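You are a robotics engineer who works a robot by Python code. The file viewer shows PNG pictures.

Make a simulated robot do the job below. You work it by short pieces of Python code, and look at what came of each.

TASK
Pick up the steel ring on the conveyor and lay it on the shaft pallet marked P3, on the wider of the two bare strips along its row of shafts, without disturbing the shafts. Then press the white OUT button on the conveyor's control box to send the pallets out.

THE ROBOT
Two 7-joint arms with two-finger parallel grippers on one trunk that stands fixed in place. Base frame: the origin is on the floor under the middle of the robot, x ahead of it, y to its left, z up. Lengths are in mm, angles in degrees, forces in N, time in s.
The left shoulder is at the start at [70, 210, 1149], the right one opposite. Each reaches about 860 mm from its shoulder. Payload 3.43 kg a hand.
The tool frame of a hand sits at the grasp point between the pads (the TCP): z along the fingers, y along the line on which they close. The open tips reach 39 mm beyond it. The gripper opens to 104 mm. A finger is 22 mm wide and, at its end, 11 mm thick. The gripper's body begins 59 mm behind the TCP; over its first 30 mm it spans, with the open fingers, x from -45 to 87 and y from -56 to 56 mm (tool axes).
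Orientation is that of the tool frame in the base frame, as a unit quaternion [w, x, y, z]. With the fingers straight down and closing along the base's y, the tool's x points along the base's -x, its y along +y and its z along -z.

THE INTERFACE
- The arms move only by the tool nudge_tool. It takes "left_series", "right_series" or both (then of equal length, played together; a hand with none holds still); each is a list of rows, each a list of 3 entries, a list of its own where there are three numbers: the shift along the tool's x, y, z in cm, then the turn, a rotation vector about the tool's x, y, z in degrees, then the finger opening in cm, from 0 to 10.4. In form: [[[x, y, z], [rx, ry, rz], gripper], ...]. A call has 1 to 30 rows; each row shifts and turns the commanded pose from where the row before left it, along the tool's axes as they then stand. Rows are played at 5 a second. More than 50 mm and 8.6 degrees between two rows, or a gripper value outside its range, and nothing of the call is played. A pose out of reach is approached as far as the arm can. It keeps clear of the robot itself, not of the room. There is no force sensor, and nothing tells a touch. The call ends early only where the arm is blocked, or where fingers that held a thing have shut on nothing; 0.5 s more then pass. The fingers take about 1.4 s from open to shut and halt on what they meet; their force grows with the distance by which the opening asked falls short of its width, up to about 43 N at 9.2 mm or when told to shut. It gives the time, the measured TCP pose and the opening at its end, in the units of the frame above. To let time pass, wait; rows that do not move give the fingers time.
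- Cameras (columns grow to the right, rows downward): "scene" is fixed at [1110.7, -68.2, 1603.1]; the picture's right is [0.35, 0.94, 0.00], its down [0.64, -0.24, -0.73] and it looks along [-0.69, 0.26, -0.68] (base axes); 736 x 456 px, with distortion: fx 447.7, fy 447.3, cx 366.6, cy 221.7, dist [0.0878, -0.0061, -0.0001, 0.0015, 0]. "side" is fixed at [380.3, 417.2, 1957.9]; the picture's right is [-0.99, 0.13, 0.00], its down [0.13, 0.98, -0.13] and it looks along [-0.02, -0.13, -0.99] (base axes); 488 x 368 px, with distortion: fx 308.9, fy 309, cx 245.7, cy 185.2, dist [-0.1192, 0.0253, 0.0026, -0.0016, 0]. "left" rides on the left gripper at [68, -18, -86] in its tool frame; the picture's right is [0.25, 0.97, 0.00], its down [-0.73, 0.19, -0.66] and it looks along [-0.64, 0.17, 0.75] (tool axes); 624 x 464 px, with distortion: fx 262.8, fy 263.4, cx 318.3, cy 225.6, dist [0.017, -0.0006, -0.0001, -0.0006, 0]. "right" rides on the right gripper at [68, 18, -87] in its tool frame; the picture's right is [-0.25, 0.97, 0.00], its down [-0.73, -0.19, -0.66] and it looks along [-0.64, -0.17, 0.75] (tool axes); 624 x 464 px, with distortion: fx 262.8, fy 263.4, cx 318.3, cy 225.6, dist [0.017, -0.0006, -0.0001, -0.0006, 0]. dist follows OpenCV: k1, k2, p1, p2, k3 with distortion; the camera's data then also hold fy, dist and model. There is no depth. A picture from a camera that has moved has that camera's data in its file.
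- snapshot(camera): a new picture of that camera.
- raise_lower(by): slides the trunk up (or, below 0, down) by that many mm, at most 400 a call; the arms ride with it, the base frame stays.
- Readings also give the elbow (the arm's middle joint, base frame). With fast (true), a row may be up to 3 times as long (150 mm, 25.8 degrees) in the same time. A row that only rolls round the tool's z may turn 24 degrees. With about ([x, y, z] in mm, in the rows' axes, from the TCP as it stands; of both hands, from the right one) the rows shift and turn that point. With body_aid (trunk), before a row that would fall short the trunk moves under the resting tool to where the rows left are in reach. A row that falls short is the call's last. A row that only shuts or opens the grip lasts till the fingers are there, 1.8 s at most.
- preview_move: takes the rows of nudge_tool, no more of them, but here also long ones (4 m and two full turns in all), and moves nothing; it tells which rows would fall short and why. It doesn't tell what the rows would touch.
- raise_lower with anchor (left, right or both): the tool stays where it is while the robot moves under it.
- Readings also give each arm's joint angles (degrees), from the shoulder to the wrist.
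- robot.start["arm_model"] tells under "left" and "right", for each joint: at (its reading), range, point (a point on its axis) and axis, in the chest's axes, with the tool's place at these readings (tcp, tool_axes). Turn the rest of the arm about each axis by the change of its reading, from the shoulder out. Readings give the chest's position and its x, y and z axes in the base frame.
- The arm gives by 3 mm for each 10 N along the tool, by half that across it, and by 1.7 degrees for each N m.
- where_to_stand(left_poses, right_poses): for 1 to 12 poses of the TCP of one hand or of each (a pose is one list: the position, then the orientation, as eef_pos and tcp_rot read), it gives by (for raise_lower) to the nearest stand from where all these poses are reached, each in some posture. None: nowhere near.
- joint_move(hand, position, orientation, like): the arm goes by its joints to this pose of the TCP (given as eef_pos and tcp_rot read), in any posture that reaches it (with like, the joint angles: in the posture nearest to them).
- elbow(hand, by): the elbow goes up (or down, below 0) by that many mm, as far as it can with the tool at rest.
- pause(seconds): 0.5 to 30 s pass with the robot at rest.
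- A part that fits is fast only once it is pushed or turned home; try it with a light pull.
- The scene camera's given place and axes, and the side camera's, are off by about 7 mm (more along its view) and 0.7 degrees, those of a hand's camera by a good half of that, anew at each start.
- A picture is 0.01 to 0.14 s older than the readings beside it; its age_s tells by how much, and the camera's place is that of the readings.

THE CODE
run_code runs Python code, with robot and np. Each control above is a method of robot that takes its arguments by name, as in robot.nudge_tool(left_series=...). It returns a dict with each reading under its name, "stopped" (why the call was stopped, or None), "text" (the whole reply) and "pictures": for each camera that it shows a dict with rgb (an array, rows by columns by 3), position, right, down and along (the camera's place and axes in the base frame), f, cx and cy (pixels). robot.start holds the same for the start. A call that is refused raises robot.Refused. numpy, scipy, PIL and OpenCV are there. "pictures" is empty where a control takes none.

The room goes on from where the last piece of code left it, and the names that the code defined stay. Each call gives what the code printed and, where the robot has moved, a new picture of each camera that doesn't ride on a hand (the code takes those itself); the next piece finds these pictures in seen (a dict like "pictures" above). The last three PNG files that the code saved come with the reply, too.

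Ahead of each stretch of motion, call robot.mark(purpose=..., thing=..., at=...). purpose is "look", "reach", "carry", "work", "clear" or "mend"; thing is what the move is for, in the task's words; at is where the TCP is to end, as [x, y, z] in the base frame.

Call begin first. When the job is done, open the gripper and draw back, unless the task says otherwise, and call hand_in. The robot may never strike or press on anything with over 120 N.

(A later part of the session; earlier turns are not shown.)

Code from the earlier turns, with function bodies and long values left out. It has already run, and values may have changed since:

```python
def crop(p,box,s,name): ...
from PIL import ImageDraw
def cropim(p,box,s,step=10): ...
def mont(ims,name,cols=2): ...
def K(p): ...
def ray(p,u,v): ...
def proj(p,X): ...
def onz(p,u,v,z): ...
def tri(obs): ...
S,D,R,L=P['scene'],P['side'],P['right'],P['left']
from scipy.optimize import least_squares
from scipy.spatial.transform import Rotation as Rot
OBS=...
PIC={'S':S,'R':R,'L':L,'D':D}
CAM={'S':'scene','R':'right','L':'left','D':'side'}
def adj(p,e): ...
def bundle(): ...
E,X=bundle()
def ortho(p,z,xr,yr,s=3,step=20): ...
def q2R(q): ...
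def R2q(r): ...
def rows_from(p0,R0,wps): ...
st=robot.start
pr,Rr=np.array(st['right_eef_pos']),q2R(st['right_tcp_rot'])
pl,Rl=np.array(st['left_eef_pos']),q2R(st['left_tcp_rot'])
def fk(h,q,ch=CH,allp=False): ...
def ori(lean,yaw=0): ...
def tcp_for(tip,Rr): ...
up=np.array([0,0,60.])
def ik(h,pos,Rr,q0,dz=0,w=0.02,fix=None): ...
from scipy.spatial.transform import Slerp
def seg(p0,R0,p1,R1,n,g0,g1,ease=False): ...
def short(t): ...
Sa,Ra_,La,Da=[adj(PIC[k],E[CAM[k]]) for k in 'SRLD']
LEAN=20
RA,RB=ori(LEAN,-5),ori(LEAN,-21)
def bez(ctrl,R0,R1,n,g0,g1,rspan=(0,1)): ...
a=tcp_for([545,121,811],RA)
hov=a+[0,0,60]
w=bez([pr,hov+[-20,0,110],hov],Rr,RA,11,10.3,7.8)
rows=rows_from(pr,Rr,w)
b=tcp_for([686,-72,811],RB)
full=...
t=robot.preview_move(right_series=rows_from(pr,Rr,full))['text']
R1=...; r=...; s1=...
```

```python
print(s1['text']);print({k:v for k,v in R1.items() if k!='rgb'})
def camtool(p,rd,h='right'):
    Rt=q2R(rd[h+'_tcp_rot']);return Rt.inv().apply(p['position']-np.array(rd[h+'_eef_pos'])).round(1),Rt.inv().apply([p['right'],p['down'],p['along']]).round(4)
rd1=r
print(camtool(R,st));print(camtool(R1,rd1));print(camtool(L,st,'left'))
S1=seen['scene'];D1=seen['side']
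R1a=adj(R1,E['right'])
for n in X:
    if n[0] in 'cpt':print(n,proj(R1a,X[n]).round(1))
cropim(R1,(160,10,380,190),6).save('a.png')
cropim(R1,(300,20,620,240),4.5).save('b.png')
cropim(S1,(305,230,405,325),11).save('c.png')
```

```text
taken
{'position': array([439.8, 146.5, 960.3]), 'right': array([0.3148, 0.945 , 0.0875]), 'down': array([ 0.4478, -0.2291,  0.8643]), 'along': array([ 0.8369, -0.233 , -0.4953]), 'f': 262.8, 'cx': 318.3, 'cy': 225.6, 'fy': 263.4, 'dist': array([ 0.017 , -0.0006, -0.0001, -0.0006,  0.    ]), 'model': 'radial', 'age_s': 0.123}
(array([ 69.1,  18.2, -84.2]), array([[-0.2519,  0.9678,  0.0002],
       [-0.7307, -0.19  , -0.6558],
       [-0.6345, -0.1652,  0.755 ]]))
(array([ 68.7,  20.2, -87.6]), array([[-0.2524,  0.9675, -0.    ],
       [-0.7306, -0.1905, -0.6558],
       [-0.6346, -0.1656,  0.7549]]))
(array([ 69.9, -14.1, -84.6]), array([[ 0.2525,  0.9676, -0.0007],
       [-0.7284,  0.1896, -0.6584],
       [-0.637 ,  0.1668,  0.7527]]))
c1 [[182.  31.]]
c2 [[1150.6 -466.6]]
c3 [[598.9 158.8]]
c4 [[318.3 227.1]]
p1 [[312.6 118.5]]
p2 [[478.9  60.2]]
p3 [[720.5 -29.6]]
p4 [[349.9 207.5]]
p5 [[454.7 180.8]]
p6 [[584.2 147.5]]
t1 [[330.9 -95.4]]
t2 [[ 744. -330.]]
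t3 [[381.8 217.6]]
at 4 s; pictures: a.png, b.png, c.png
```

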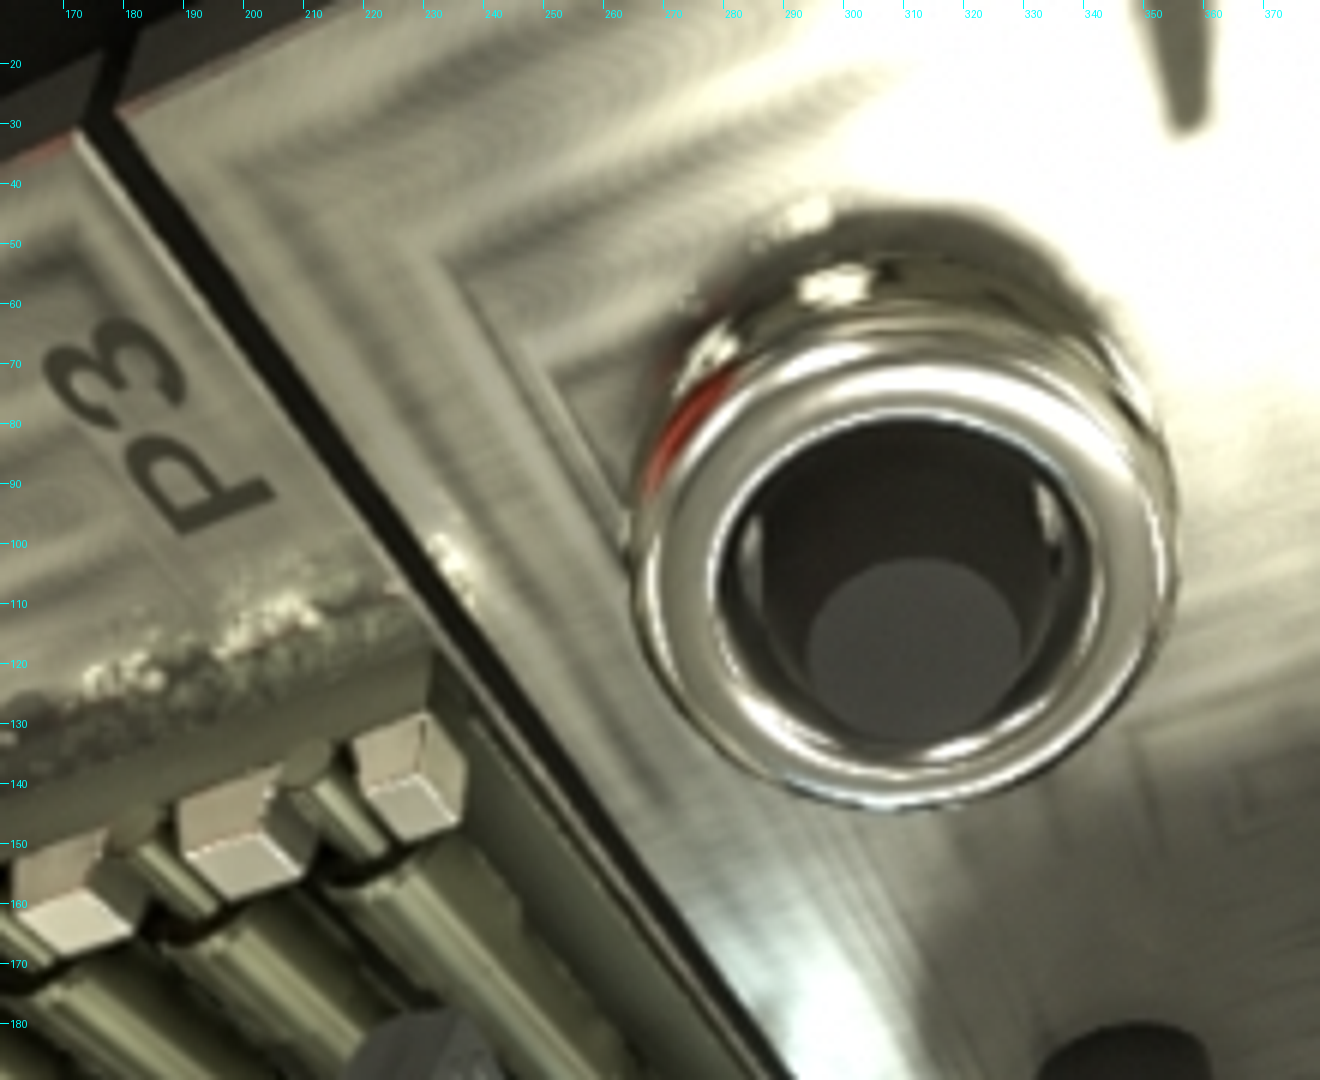

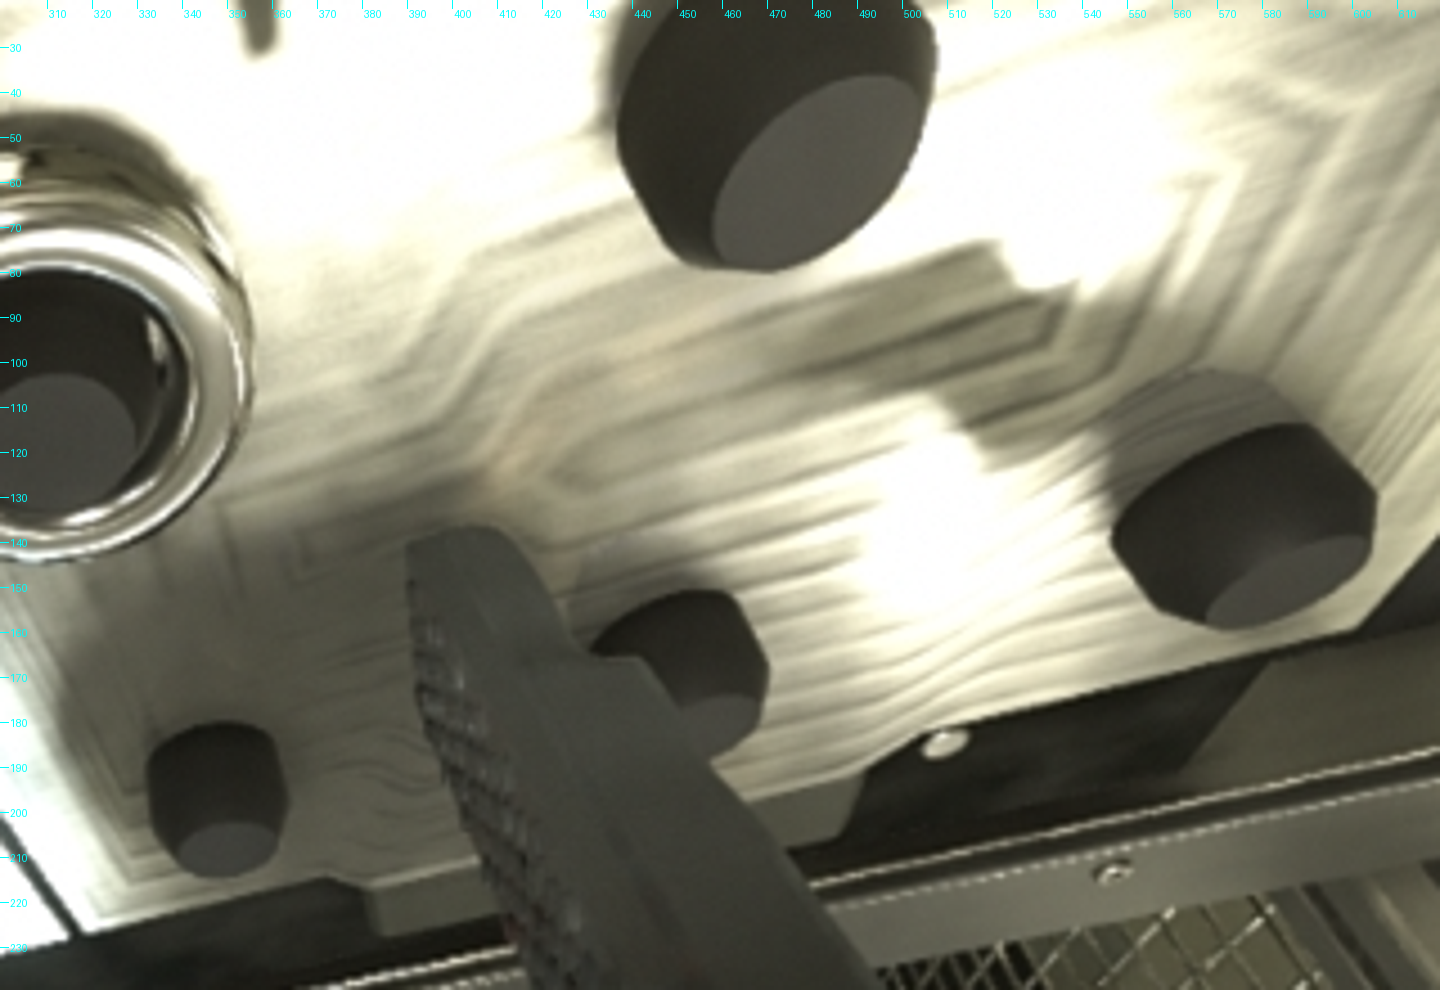

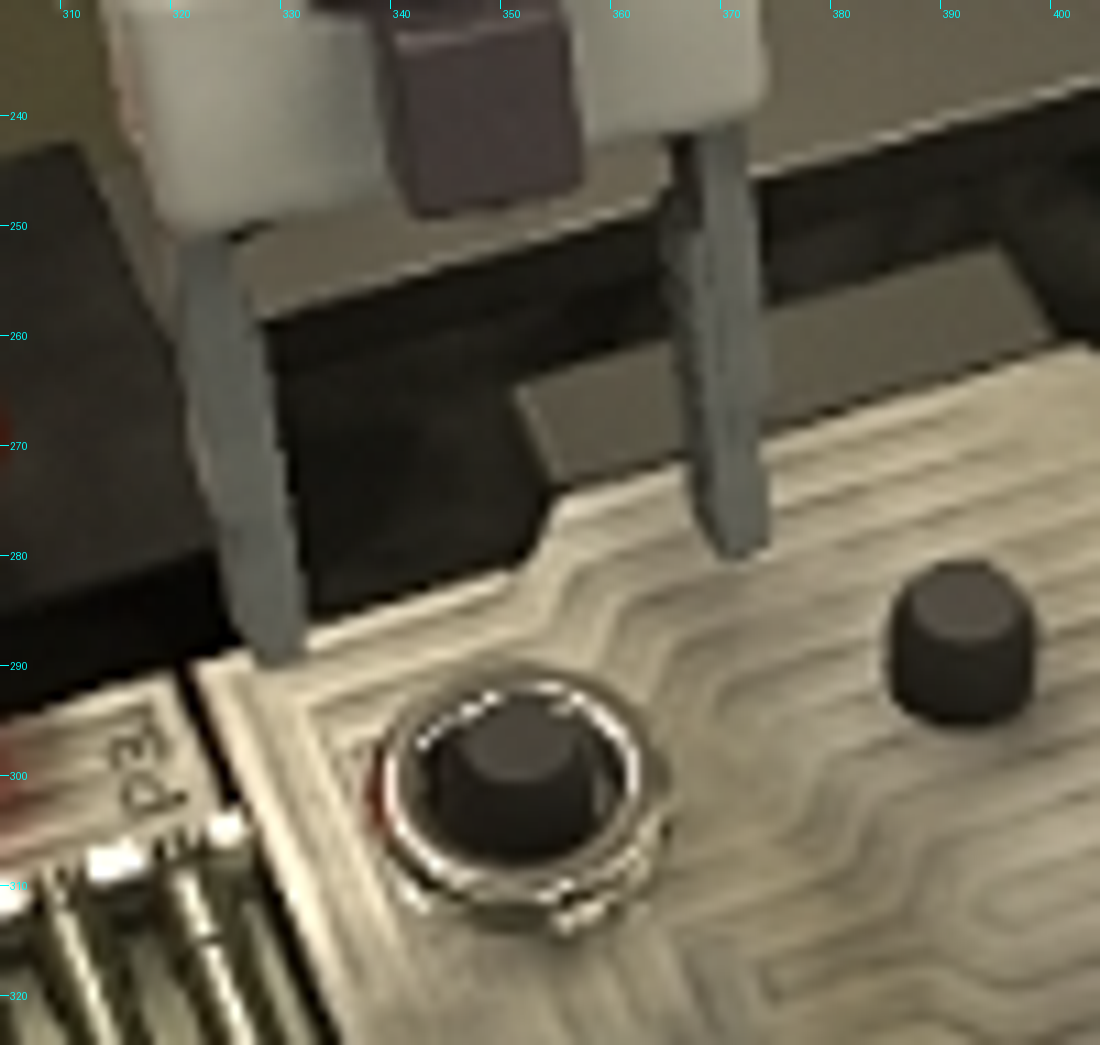

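```python
def tcp_from_cam(p,h='right'):
    s=1 if h=='right' else -1
    A=np.array([[-0.2524*s,0.9676,0],[-0.7300,-0.1903*s,-0.6565],[-0.6352,-0.1657*s,0.7544]])
    Rt=Rot.align_vectors(np.array([p['right'],p['down'],p['along']]),A)[0]
    return p['position']-Rt.apply([68,18*s,-86.5]),Rt
def over(p,box,s,pts,gam=1.0,step=10,lines=[]):
    q=dict(p);q['rgb']=(255*(p['rgb']/255.)**gam).astype(np.uint8)
    im=cropim(q,box,s,step);d=ImageDraw.Draw(im)
    if len(pts):
        for u,v in proj(p,pts):
            x,y=(u-box[0]+.5)*s,(v-box[1]+.5)*s;d.ellipse([x-2,y-2,x+2,y+2],fill=(255,0,255))
    for l in lines:
        d.line([((u-box[0]+.5)*s,(v-box[1]+.5)*s) for u,v in proj(p,l)],fill=(0,255,0))
    return im
def tips(p,Rt,op): return np.array([p+Rt.apply([x,sy*(op/2+t),39]) for x in(-11,11) for sy in(-1,1) for t in (0,11)])
T0=tcp_from_cam(R);T1=tcp_from_cam(R1);TL=tcp_from_cam(L,'left');print(T0[0],T1[0],TL[0])
mont([over(R,(185,165,255,235),9,tips(*T0,103.9)),over(R,(395,115,465,185),9,tips(*T0,103.9)),over(R1,(200,165,270,235),9,tips(*T1,78),.6),over(R1,(370,120,440,190),9,tips(*T1,78),.6)],'a.png')
S1a=adj(S1,E['scene'])
mont([over(Sa,(240,100,330,150),8,tips(*T0,103.9)),over(Sa,(440,70,530,120),8,tips(*TL,104)),over(S1a,(305,255,395,305),8,tips(*T1,78))],'b.png')
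```

```text
[ 370.297626     66.27578965 1189.90279905] [531.30867716 121.15475803 901.87029254] [ 361.82925778  490.75196142 1164.11302314]
at 4 s; pictures: a.png, b.png
```

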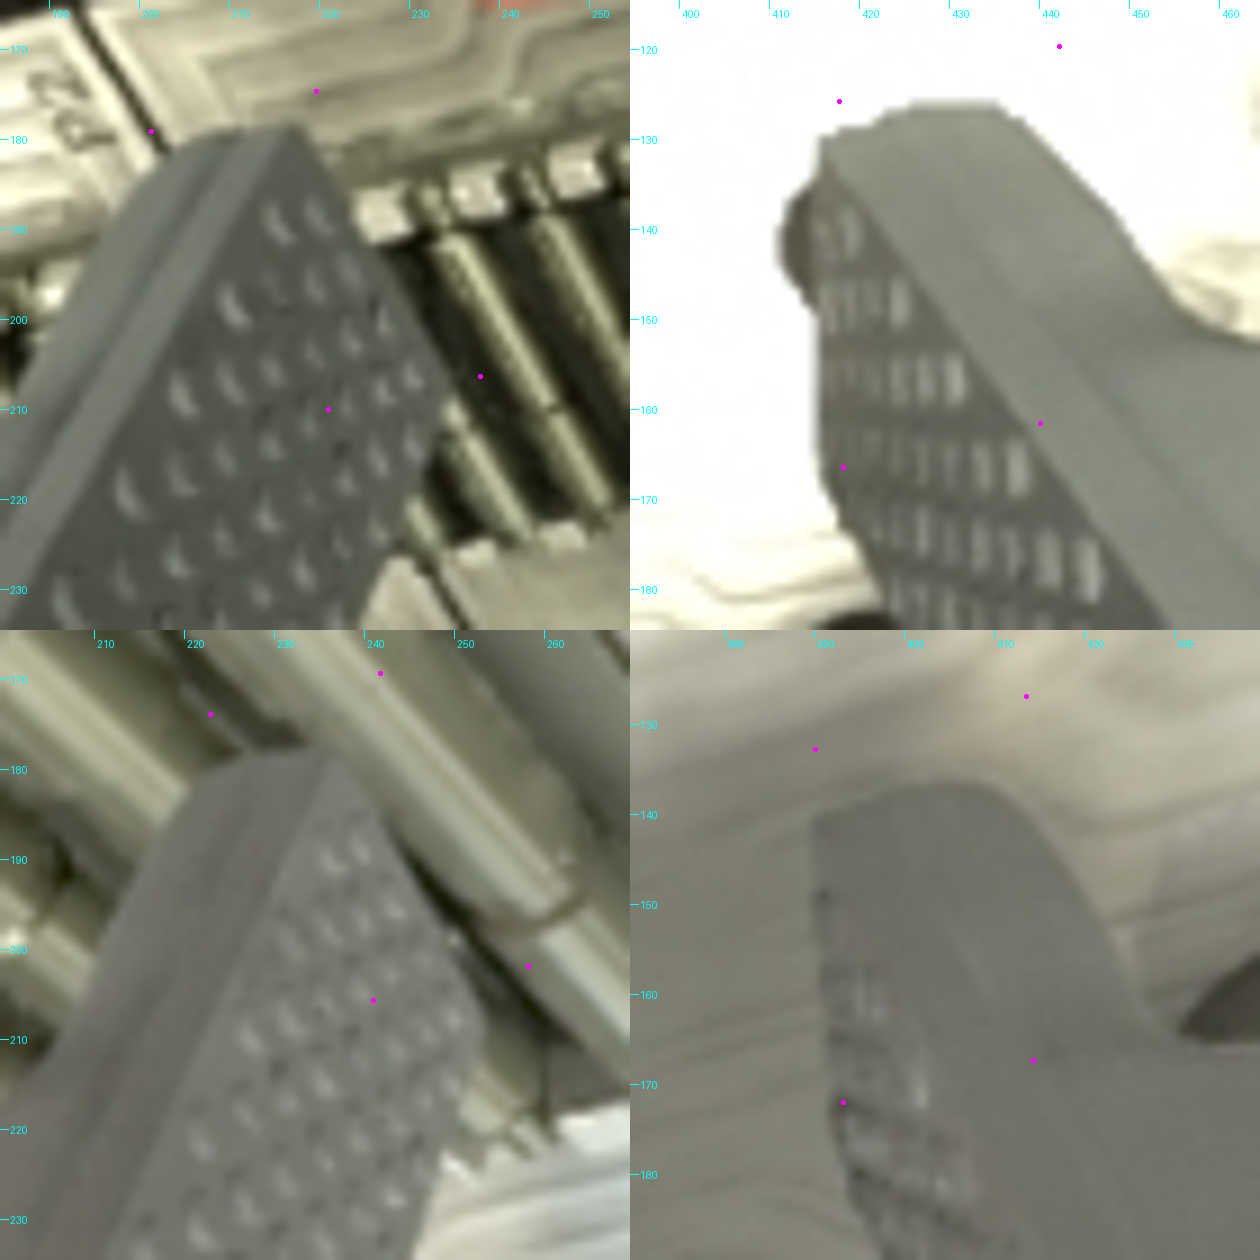

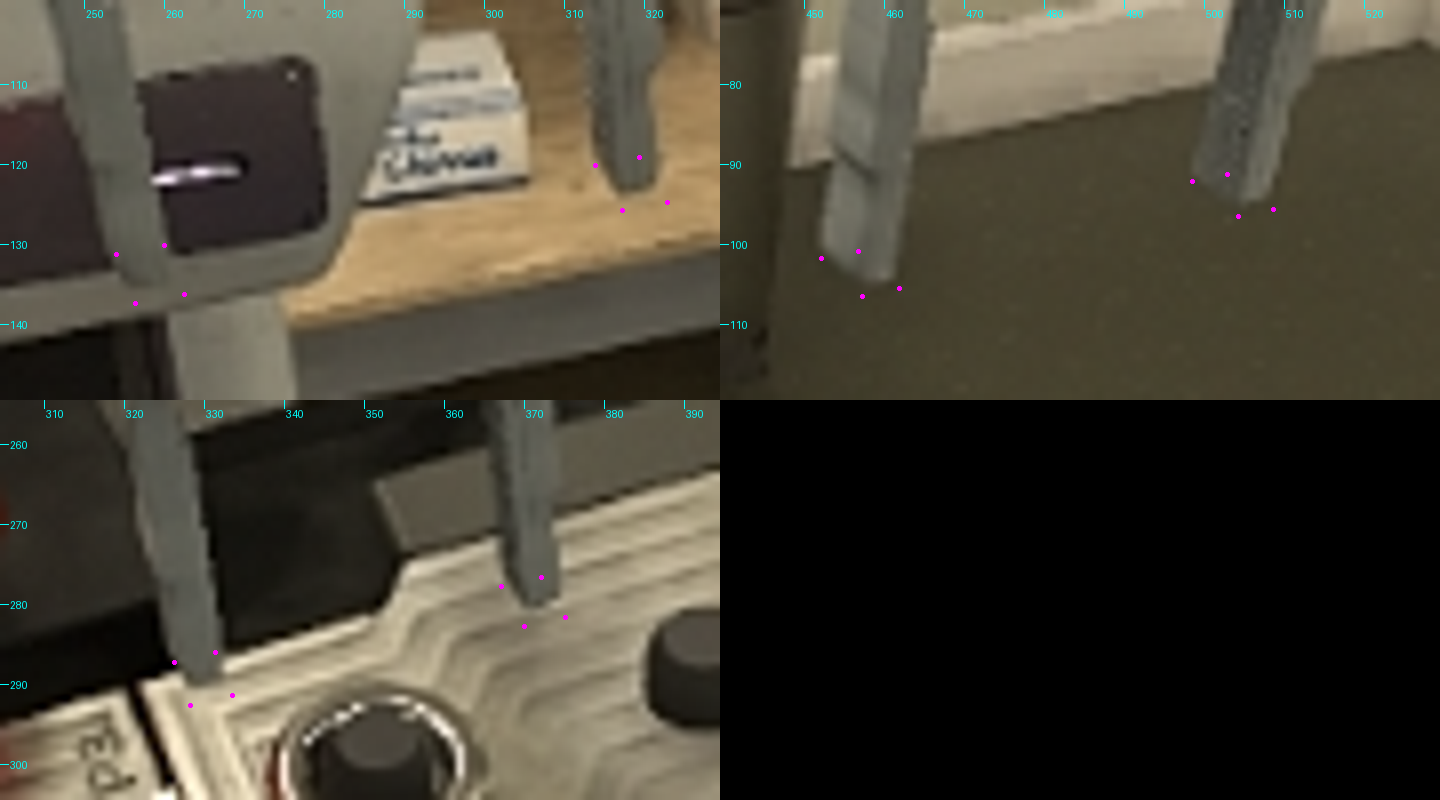

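```python
OBS['R1']=dict(c1=(178.7,28),c4=(317.7,226.5),c3=(599.5,159),p1=(311.5,118.5),p2=(480.3,59.5),p4=(350,208),p6=(585.5,149),t3=(381,217))
PIC['R1']=R1;CAM['R1']='right'
# hand states: name -> (tcp estimate, R, opening)
HS={'R':(T0[0]*.6+pr*.4,T0[1],103.9),'R1':(T1[0]*.6+np.array(rd1['right_eef_pos'])*.4,T1[1],78.),'L':(TL[0]*.6+pl*.4,TL[1],104.)}
# finger obs: (picture, state, sx, sy, front?, u, v, sigma)
FO=[('R','R',1,-1,1,217.7,177.7,.6),('R','R',-1,-1,1,234.5,208.2,.7),('R','R',1,1,1,415.6,129.7,.6),('R','R',-1,1,1,415.4,167.3,1.2),
('R1','R1',1,-1,1,236.5,177.3,.6),('R1','R1',-1,-1,1,253.6,208.1,.7),('R1','R1',1,1,1,389.5,140.4,.6),('R1','R1',-1,1,1,392.3,179.5,2),
('R','R',1,-1,0,159.5,279.5,1.5),('R','R',-1,-1,0,190,309,1.5),('R','R',1,1,0,481.5,220.6,1),('R','R',-1,1,0,475,269.5,1.5),
('R1','R1',1,-1,0,190.4,290.4,2),('R1','R1',-1,-1,0,218.1,317.7,1.5),('R1','R1',1,1,0,439,247,2),('R1','R1',-1,1,0,437.2,285.9,1.5),
('L','L',1,-1,1,213,130.5,1),('L','L',-1,-1,1,213.3,169,1.5),('L','L',1,1,1,417,181,1.5),('L','L',-1,1,1,399.5,211,1.5),
('S','R',-1,-1,1,261,134.8,.8),('S','R',-1,1,1,316.5,124,.6),('S','L',-1,-1,1,461,104.7,.6),('S','L',-1,1,1,503.8,95.3,.7),('S','L',1,1,1,498.3,91.3,.6),('S','R1',-1,-1,1,332.7,289.5,.7),('S','R1',-1,1,1,369.8,280.6,.6)]
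def bundle2(verbose=True):
    names=sorted({n for o in OBS.values() for n in o if sum(n in oo for oo in OBS.values())>1})
    X0=np.array([tri([(PIC[k],*o[n]) for k,o in OBS.items() if n in o])[0] for n in names])
    cams=['scene','side','left','right'];hs=list(HS);nh=len(hs)
    sig={'scene':[5,5,8,.45,.45,.45],'side':[5,5,8,.45,.45,.45],'left':[2.5,2.5,3.5,.25,.25,.25],'right':[2.5,2.5,3.5,.25,.25,.25]}
    def un(x):
        E={c:x[6*i:6*i+6] for i,c in enumerate(cams)};H=dict(zip(hs,x[24:24+7*nh].reshape(-1,7)));o=24+7*nh
        G=x[o:o+3];X=dict(zip(names,x[o+3:].reshape(-1,3)));Q={};TT={}
        for k in PIC:
            p=dict(PIC[k])
            if k in H:
                dR=Rot.from_rotvec(np.radians(H[k][3:6]));TT[k]=(HS[k][0]+H[k][:3],dR*HS[k][1])
                p['position']=TT[k][0]+TT[k][1].apply([68,18 if CAM[k]=='right' else -18,-86.5])
                for ax in('right','down','along'):p[ax]=dR.apply(p[ax])
            Q[k]=adj(p,E[CAM[k]])
        return E,H,G,X,Q,TT
    def f(x):
        E,H,G,X,Q,TT=un(x)
        r=[E[c]/sig[c] for c in cams]+[H[k]/[1.2,1.2,1.2,.12,.12,.12,.2 if HS[k][2]>103 else 10] for k in hs]+[G/[1,10,.8]]
        for k,o in OBS.items():
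            ns=[n for n in o if n in X]
            r.append(((proj(Q[k],[X[n] for n in ns])-[o[n] for n in ns])/0.5).ravel())
        for k,h,sx,sy,fr,u,v,sg in FO:
            pt=TT[h][0]+TT[h][1].apply([sx*(10.5+G[0]),sy*HS[h][2]/2,39+G[2]+H[h][6]-(0 if fr else 65+G[1])])
            r.append((proj(Q[k],pt)[0]-[u,v])/sg)
        for g in (('c','t'),('p',)):
            z=np.array([X[n][2] for n in names if n[0] in g]); r.append((z-z.mean())/0.4)
        return np.concatenate(r)
    s=least_squares(f,np.r_[np.zeros(27+7*nh),X0.ravel()],loss='soft_l1')
    sd=np.sqrt(np.diag(np.linalg.inv(s.jac.T@s.jac)))
    E,H,G,X,Q,TT=un(s.x)
    print('rms',np.sqrt(np.mean(s.fun**2)),np.abs(s.fun).max(),'G',G.round(2))
    for c in cams:print(c,E[c].round(2))
    for k in hs:print(k,H[k].round(2),TT[k][0].round(1))
    for i,n in enumerate(names):print(n,X[n].round(1),sd[27+7*nh+3*i:30+7*nh+3*i].round(1))
    return E,H,G,X,Q,TT
E,H,G,X,Q,TT=bundle2()
```

```text
rms 0.5179497888602956 2.355562841148412 G [-0.18  2.72 -0.43]
scene [ 1.88  2.5   6.68 -0.32  0.66  0.55]
side [-0.11 -0.18 -3.56 -0.01 -0.1  -0.16]
left [ 0.87 -2.81  3.54 -0.02  0.05 -0.04]
right [ 1.28 -0.69  0.07  0.1   0.1  -0.08]
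R [-0.51 -0.05  0.32  0.02  0.06 -0.   -0.02] [ 370.3   66.1 1191.2]
R1 [-0.42  0.87  0.05 -0.   -0.06  0.06 -5.02] [531.2 121.1 901.6]
L [ 1.13 -0.95 -0.27  0.01 -0.02 -0.   -0.01] [ 363.6  488.2 1164.5]
b1 [341.7 707.2 817.1] [1.7 2.5 3.1]
b2 [252.  704.8 817.1] [1.8 2.7 3.6]
b3 [343.5 489.4 817.2] [1.4 1.5 2.6]
bin [303.2 548.7 831.6] [1.4 1.7 2.9]
btn [302.7 653.5 831.1] [1.6 2.2 3.1]
c1 [486.3  72.1 799. ] [1.1 1.2 1.8]
c2 [485.7 360.6 798.9] [1.3 1.3 1.8]
c3 [713.4 361.1 798.9] [1.7 1.5 1.8]
c4 [713.7  71.4 799. ] [1.7 1.4 1.8]
p1 [544.6 121.6 822. ] [1.2 1.1 1.7]
p2 [544.6 216.3 821.9] [1.2 1.1 1.6]
p3 [543.1 311.1 821.8] [1.5 1.3 1.7]
p4 [653.6 122.1 822. ] [1.5 1.2 1.7]
p5 [653.3 216.9 821.9] [1.6 1.3 1.7]
p6 [653.6 311.5 822.1] [1.6 1.3 1.7]
t1 [471.7 156.9 798.9] [1.2 1.2 1.8]
t2 [472.  277.  798.9] [1.2 1.2 1.8]
t3 [727.2 148.9 798.8] [1.8 1.4 1.8]
at 4 s; pictures: none, as the robot has not moved
```

```python
def intool(k,u,v,x):
    o,d=ray(Q[k],u,v);p,Rt=TT[k];o=Rt.inv().apply(o-p);d=Rt.inv().apply(d);return (o+d*(x-o[0])/d[0]).round(1)
for uv in [(1057,546),(1093,595),(915,615),(1195,550),(1160,603),(265,660),(355,688),(235,705),(175,690),(192,713)]:
    print(uv,intool('R',uv[0]/2-.5,uv[1]/2-.5,10))
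mont([over(R,(420,230,624,330),6,[],.5),over(R1,(400,240,604,340),6,[],.45)],'a.png',1)
mont([over(L,(0,250,204,350),6,[],.5),over(R1,(70,280,274,380),6,[],.45)],'b.png',1)
```

```text
(1057, 546) [ 10.   53.7 -47.3]
(1093, 595) [ 10.   53.6 -53.7]
(915, 615) [ 10.   36.2 -53.5]
(1195, 550) [ 10.   65.2 -50.1]
(1160, 603) [ 10.   58.5 -55.4]
(265, 660) [ 10.  -52.2 -46.9]
(355, 688) [ 10.  -34.4 -53.3]
(235, 705) [ 10.  -52.9 -53.3]
(175, 690) [ 10.  -65.6 -49.6]
(192, 713) [ 10.  -59.7 -53.6]
at 4 s; pictures: a.png, b.png
```

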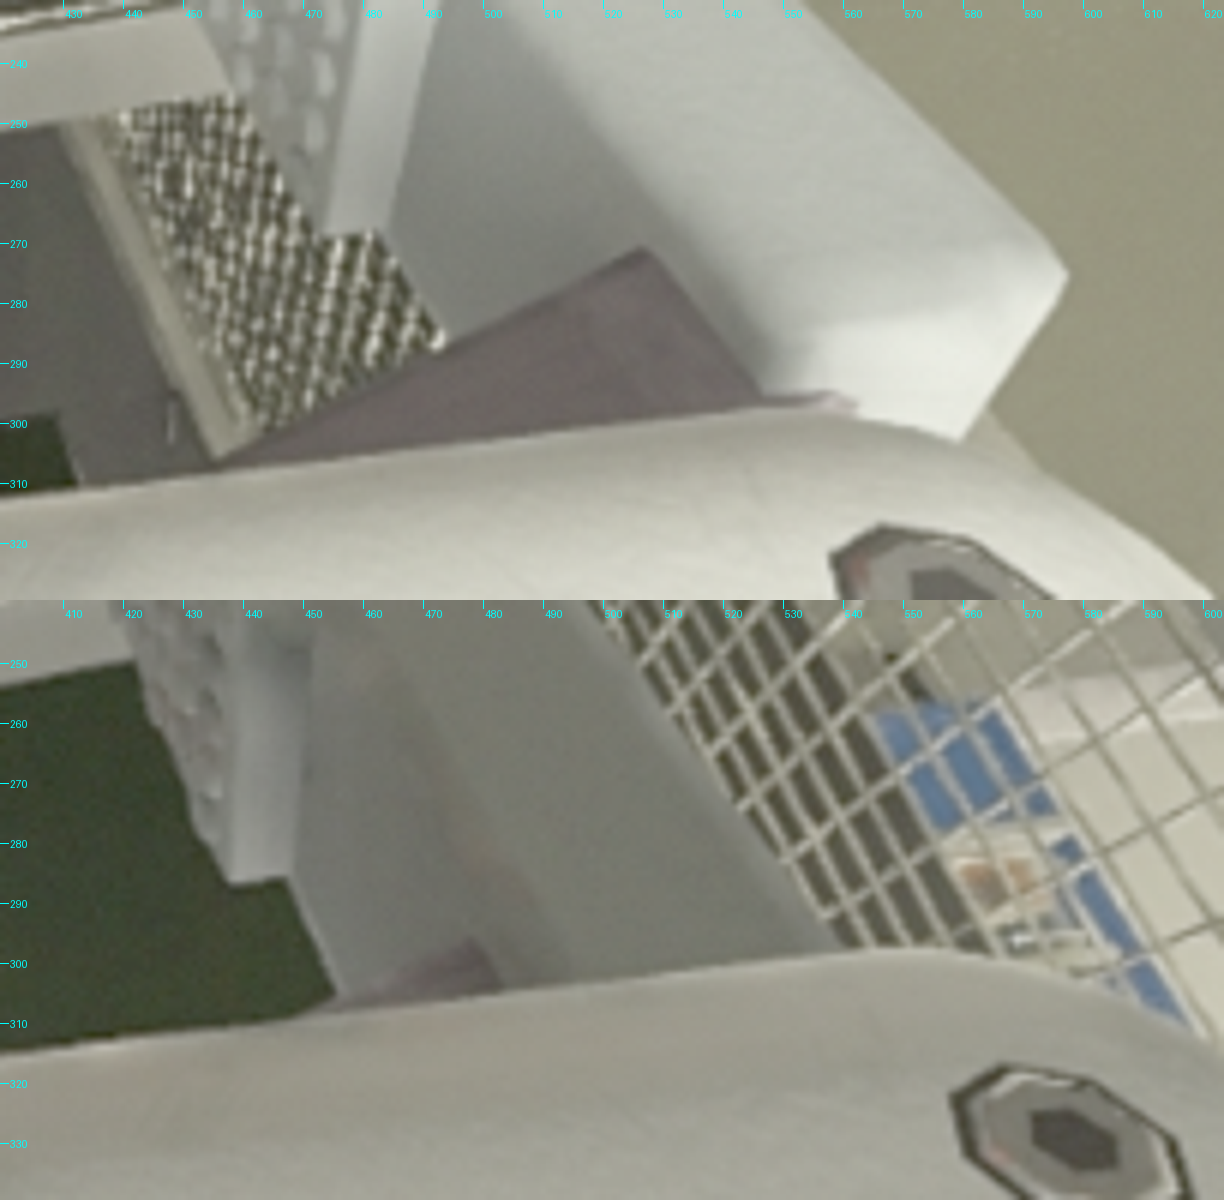

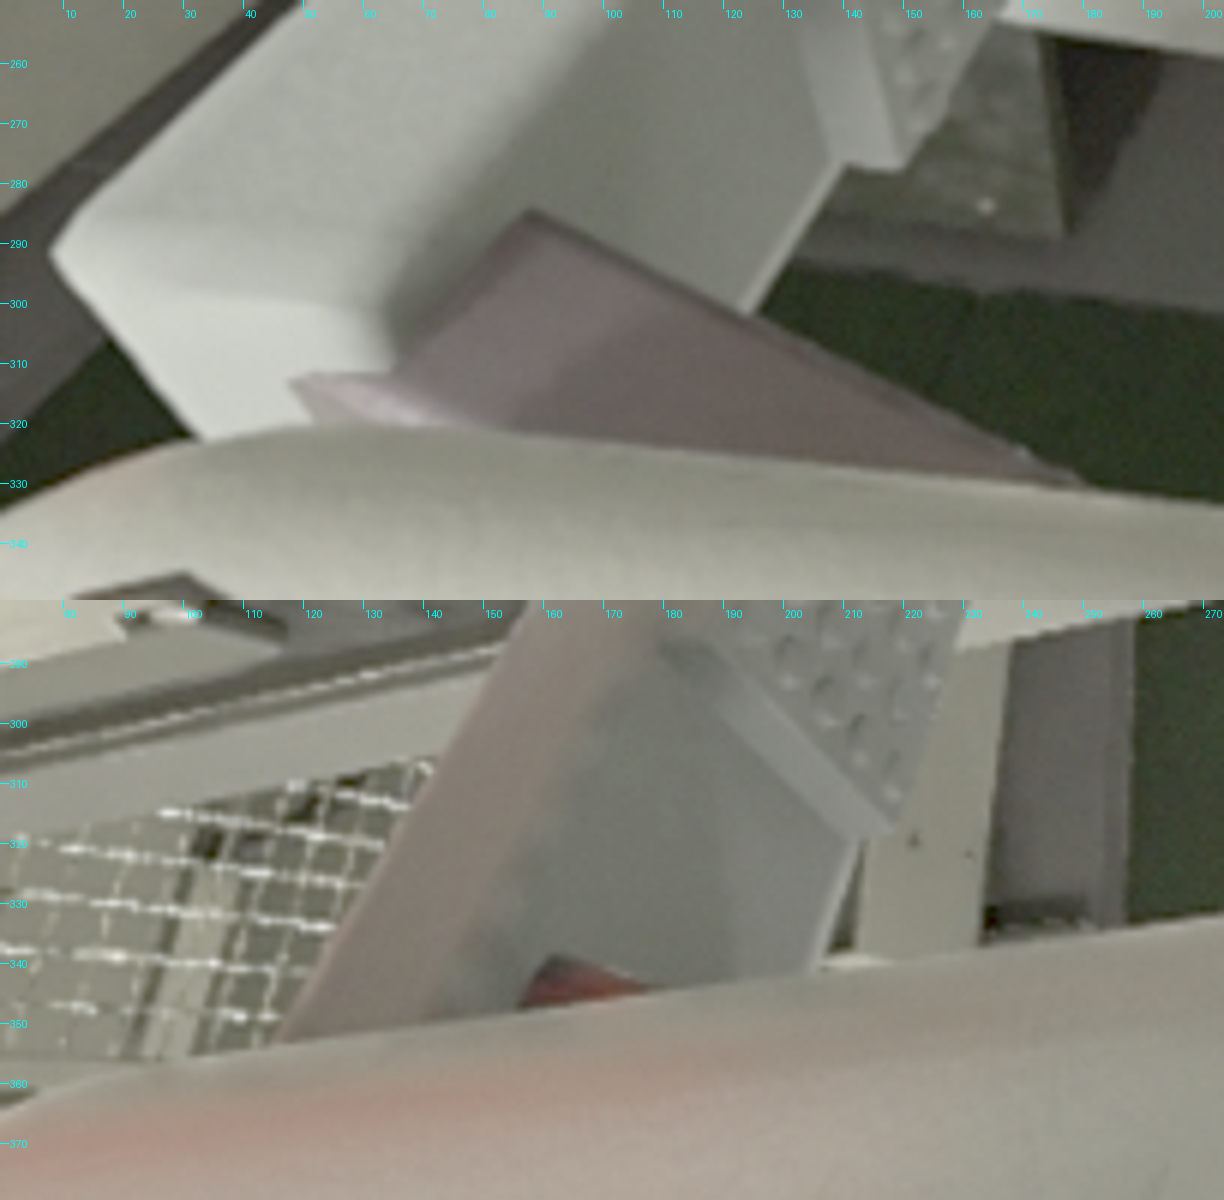

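```python
def tipz(op): return 38.8-(104-op)/2*np.tan(np.radians(20))
def circ(c,r,z): t=np.linspace(0,2*np.pi,90);return np.c_[c[0]+r*np.cos(t),c[1]+r*np.sin(t),np.full(90,z)]
def fitc(pts):
    pts=np.array(pts);s=least_squares(lambda x:np.linalg.norm(pts[:,:2]-x[:2],axis=1)-x[2],[*pts[:,:2].mean(0),20]);return s.x.round(1),np.abs(s.fun).max().round(2)
cv=lambda l:[(160+x/6-.5,10+y/6-.5) for x,y in l]
outer=cv([(631,590),(648,672),(700,745),(790,797),(900,811),(1010,789),(1100,735),(1160,655),(1179,560)])
inner=cv([(720,580),(745,495),(810,440),(900,418),(1000,437),(1065,490),(1092,570)])
for z in [808,811,814,817]:
    print(z,fitc([onz(Q['R1'],u,v,z) for u,v in outer]),fitc([onz(Q['R1'],u,v,z) for u,v in inner]))
c=(544.8,120.6)
ls=[circ(c,28.5,800.5),circ(c,28.5,813)]
mont([over(Q['R1'],(250,35,370,155),6,[],lines=ls),over(Q['S'],(332,283,372,323),18,[],lines=ls),over(Q['L'],(40,88,100,148),12,[],lines=ls),over(Q['R'],(348,134,388,174),18,[],lines=ls)],'a.png')
```

```text
808 (array([549. , 120.4,  29.9]), np.float64(0.47)) (array([548.7, 120.5,  20.3]), np.float64(0.31))
811 (array([546.9, 120.9,  29.3]), np.float64(0.46)) (array([546.5, 121. ,  19.9]), np.float64(0.31))
814 (array([544.7, 121.5,  28.7]), np.float64(0.45)) (array([544.4, 121.6,  19.5]), np.float64(0.3))
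817 (array([542.6, 122. ,  28.1]), np.float64(0.44)) (array([542.2, 122.1,  19.1]), np.float64(0.3))
at 4 s; pictures: a.png
```

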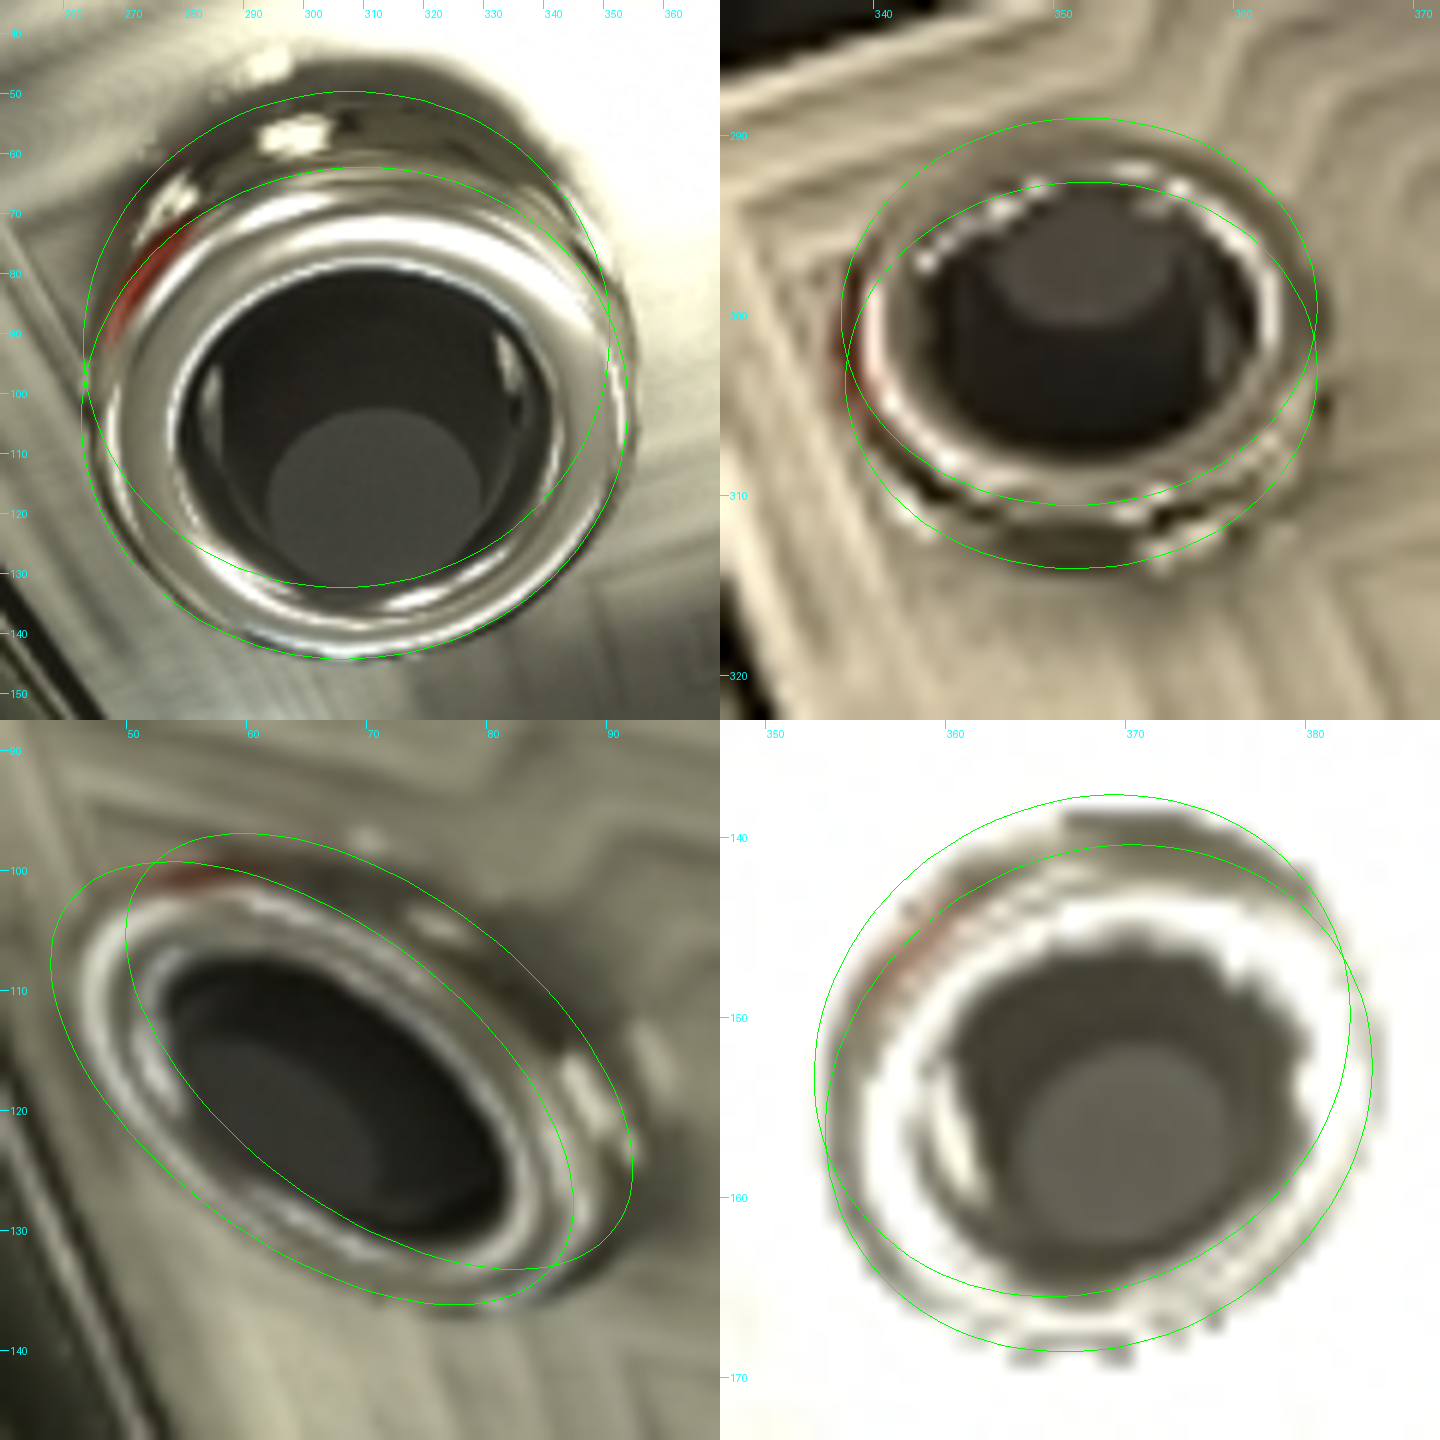

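```python
ZP=799.0
ringc=np.array([545.5,121.4])
fw=RA.apply([0,0,1])[:2];fw/=np.linalg.norm(fw)
tipc=np.r_[ringc+2.5*fw,ZP+6.6]
grasp=tipc-RA.apply([0,0,tipz(58)])
print(grasp,(grasp+RA.apply([10.5,0,tipz(68)])))
cur=TT['R1'][0].copy()
w=bez([cur,grasp+[0,0,35],grasp],RA,RA,6,7.8,6.8)
w=[(p,Rr_,g) for (p,Rr_,_),g in zip(w,[7.3,6.8,6.8,6.8,6.8,6.8])]
robot.mark(purpose='reach',thing='steel ring',at=grasp.round(1).tolist())
rd2=robot.nudge_tool(right_series=rows_from(cur,RA,w));print(rd2['text']);cur=grasp.copy()
R2=robot.snapshot(camera='right')['pictures']['right'];S2=robot.snapshot(camera='scene')['pictures']['scene']
T2=tcp_from_cam(R2);print(T2[0])
R2a=adj(R2,E['right'])
over(R2a,(150,60,480,300),4.2,[X[n] for n in ['c1','c4','p1','p2','p4']],.8,lines=[circ(ringc,29,802),circ(ringc,29,812)]).save('a.png')
cropim(S2,(305,250,405,335),11).save('b.png')
```

```text
[537.6228663  122.0891599  834.19361039] [538.78131752 121.98780855 800.29868778]
time: 5.2
left_eef_pos: [363.6, 486.6, 1165.9]
left_tcp_rot: [-0.001, 0.0, 1.0, -0.001]
left_opening: 104.0
left_joint angles: [-3.9, 141.8, 0.7, 96.6, -76.3, 50.5, 105.4]
left_elbow: [119.1, 427.9, 1426.4]
right_eef_pos: [539.3, 121.3, 834.5]
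right_tcp_rot: [0.172, 0.044, 0.984, -0.008]
right_opening: 68.1
right_joint angles: [105.2, -21.6, -128.8, 75.8, -54.5, 4.5, -164.9]
right_elbow: [384.0, -54.9, 1215.6]
right joints allow a turn about the tool's z of: [350.0, -10.0]
trunk travel left (down, up): [-644.0, 296.0]
chest position: [4.2, 3.1, 1148.9]
chest axes: [[1.0, 0.0, -0.0034], [0.0, 1.0, -0.0026], [0.0034, 0.0026, 1.0]]
[537.90087067 121.10492343 835.10880291]
at 5 s; pictures: scene, side, a.png, b.png
```

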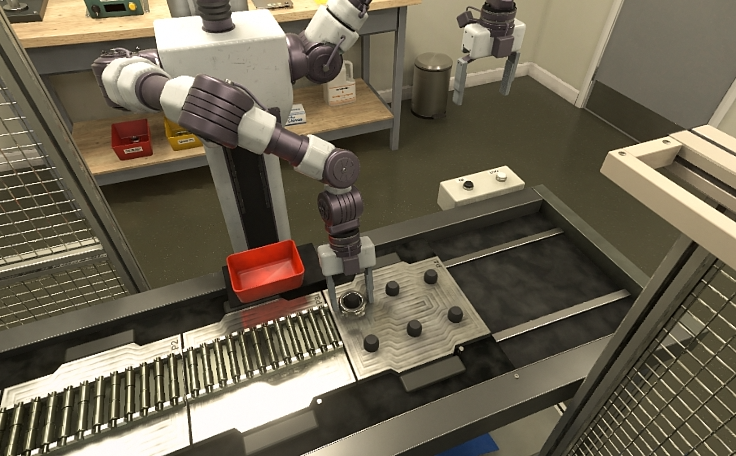

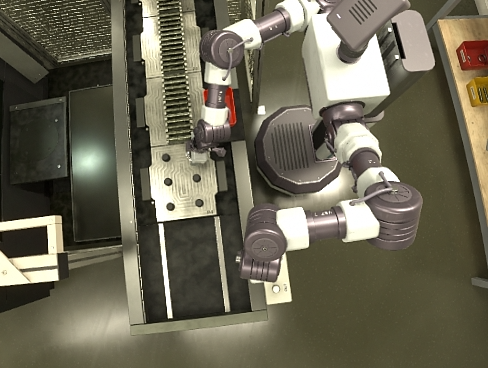

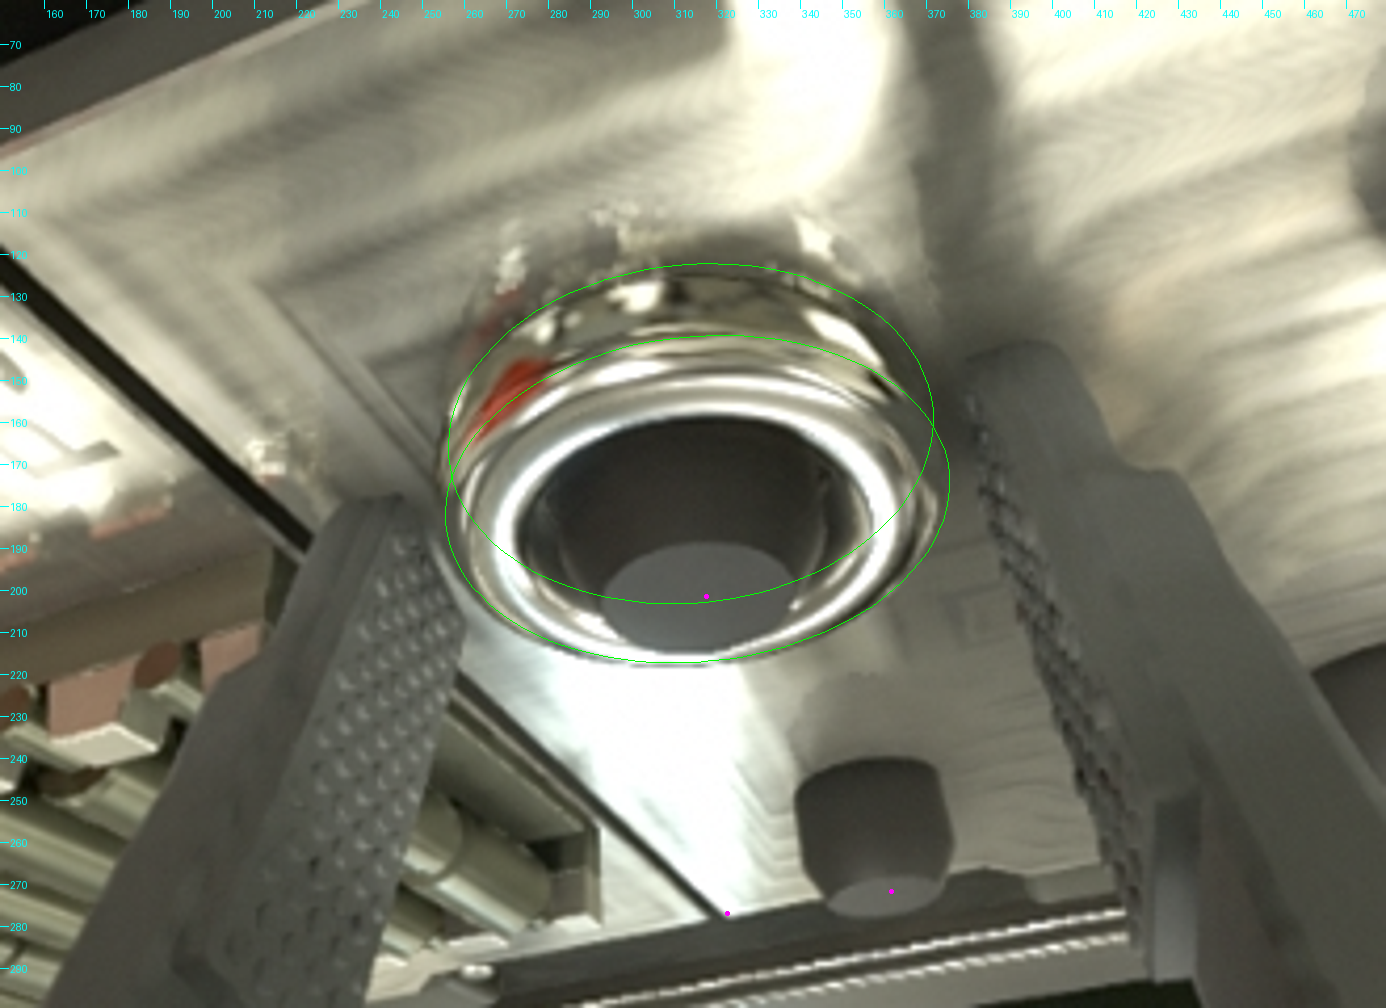

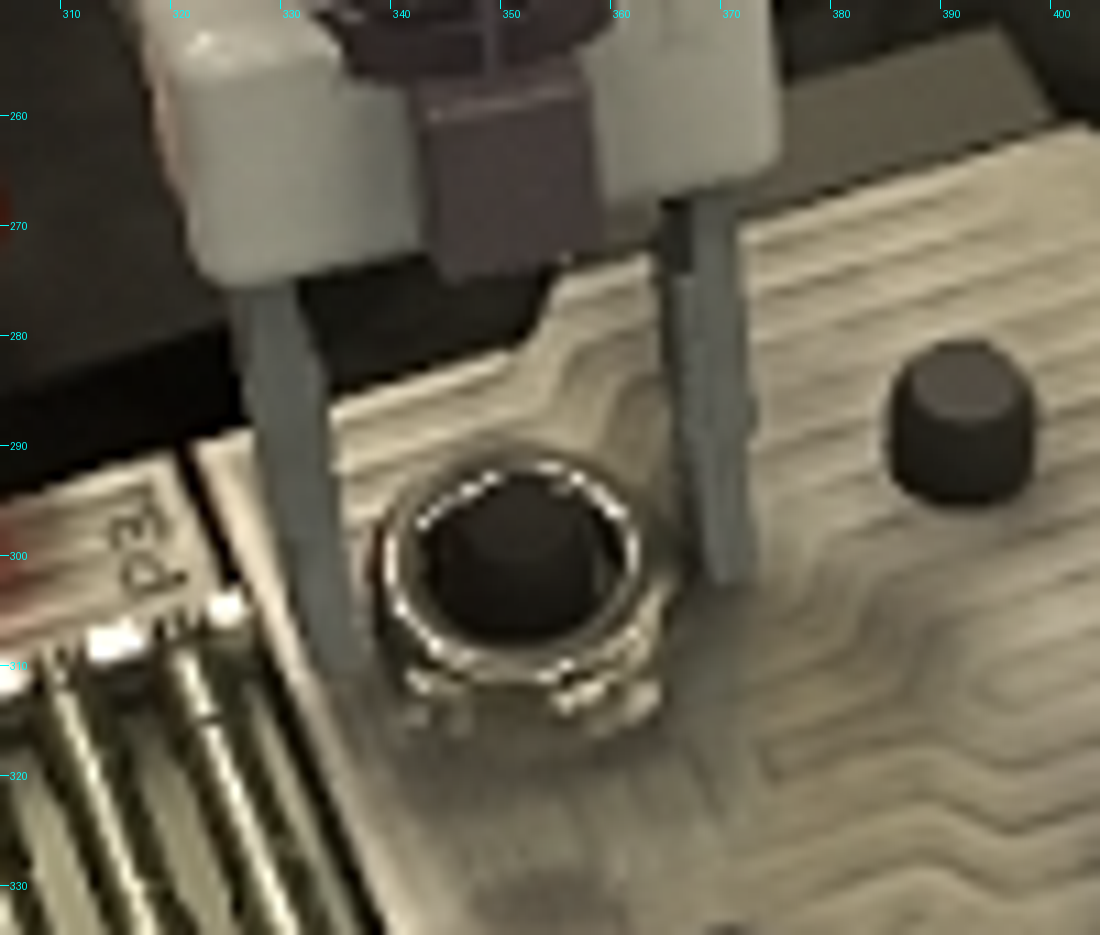

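```python
print('rack foot',onz(R2a,291.9,256.2,ZP),onz(Q['R1'],643/2.2-.5,436/2.2-.5,ZP),'near',onz(Q['R1'],160+432/6-.5,10+648/6-.5,ZP))
ring_in_tool=RA.inv().apply(np.r_[ringc,ZP]-grasp)
goal=np.array([684,-72,ZP]);place=goal-RB.apply(ring_in_tool);print(ring_in_tool,place)
def carry_path(g):
    return [(grasp+[0,0,z],RA,g) for z in (6,18,33)]+bez2([grasp+[0,0,33],grasp+[5,-5,85],place+[0,10,90],place+[0,0,36]],RA,RB,10,g)
def bez2(ctrl,R0,R1,n,g): return bez(ctrl,R0,R1,n,g,g,(0,.8))
t=robot.preview_move(right_series=rows_from(cur,RA,carry_path(6.8)+seg(place+[0,0,36],RB,place+[2,0,-1],RB,3,6.8,6.8)))['text'];print(t)
mont([ortho(Q[k],ZP+22,(600,760),(-180,80),2.8,10) for k in ('S','D','R','R1')],'a.png')
if t.startswith('every'):
    rd3=robot.nudge_tool(right_series=[[[0,0,0],[0,0,0],4.6]]);print(rd3['text'])
    R3=robot.snapshot(camera='right')['pictures']['right']
    over(adj(R3,E['right']),(150,60,480,300),4.2,[],.8).save('b.png')
```

```text
rack foot [644.90149621  64.97892154 799.        ] [643.95128777  66.5821471  799.        ] near [540.71460506  65.81055445 799.        ]
[ 4.6065645   0.         35.77560555] [676.61797131 -69.16630468 834.19361039]
every row is in reach
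time: 6.2
left_eef_pos: [363.7, 486.6, 1165.8]
left_tcp_rot: [-0.002, 0.0, 1.0, -0.001]
left_opening: 104.0
left_joint angles: [-3.9, 141.8, 0.7, 96.6, -76.3, 50.5, 105.4]
left_elbow: [119.1, 427.9, 1426.4]
right_eef_pos: [539.0, 121.5, 834.4]
right_tcp_rot: [0.172, 0.044, 0.984, -0.009]
right_opening: 59.1
right_joint angles: [105.2, -21.7, -128.8, 75.8, -54.6, 4.6, -164.8]
right_elbow: [383.1, -54.9, 1214.2]
right joints allow a turn about the tool's z of: [350.0, -10.0]
trunk travel left (down, up): [-644.0, 296.0]
chest position: [4.3, 3.1, 1148.9]
chest axes: [[1.0, 0.0, -0.0034], [0.0, 1.0, -0.0026], [0.0034, 0.0026, 1.0]]
at 6 s; pictures: scene, side, a.png, b.png
```

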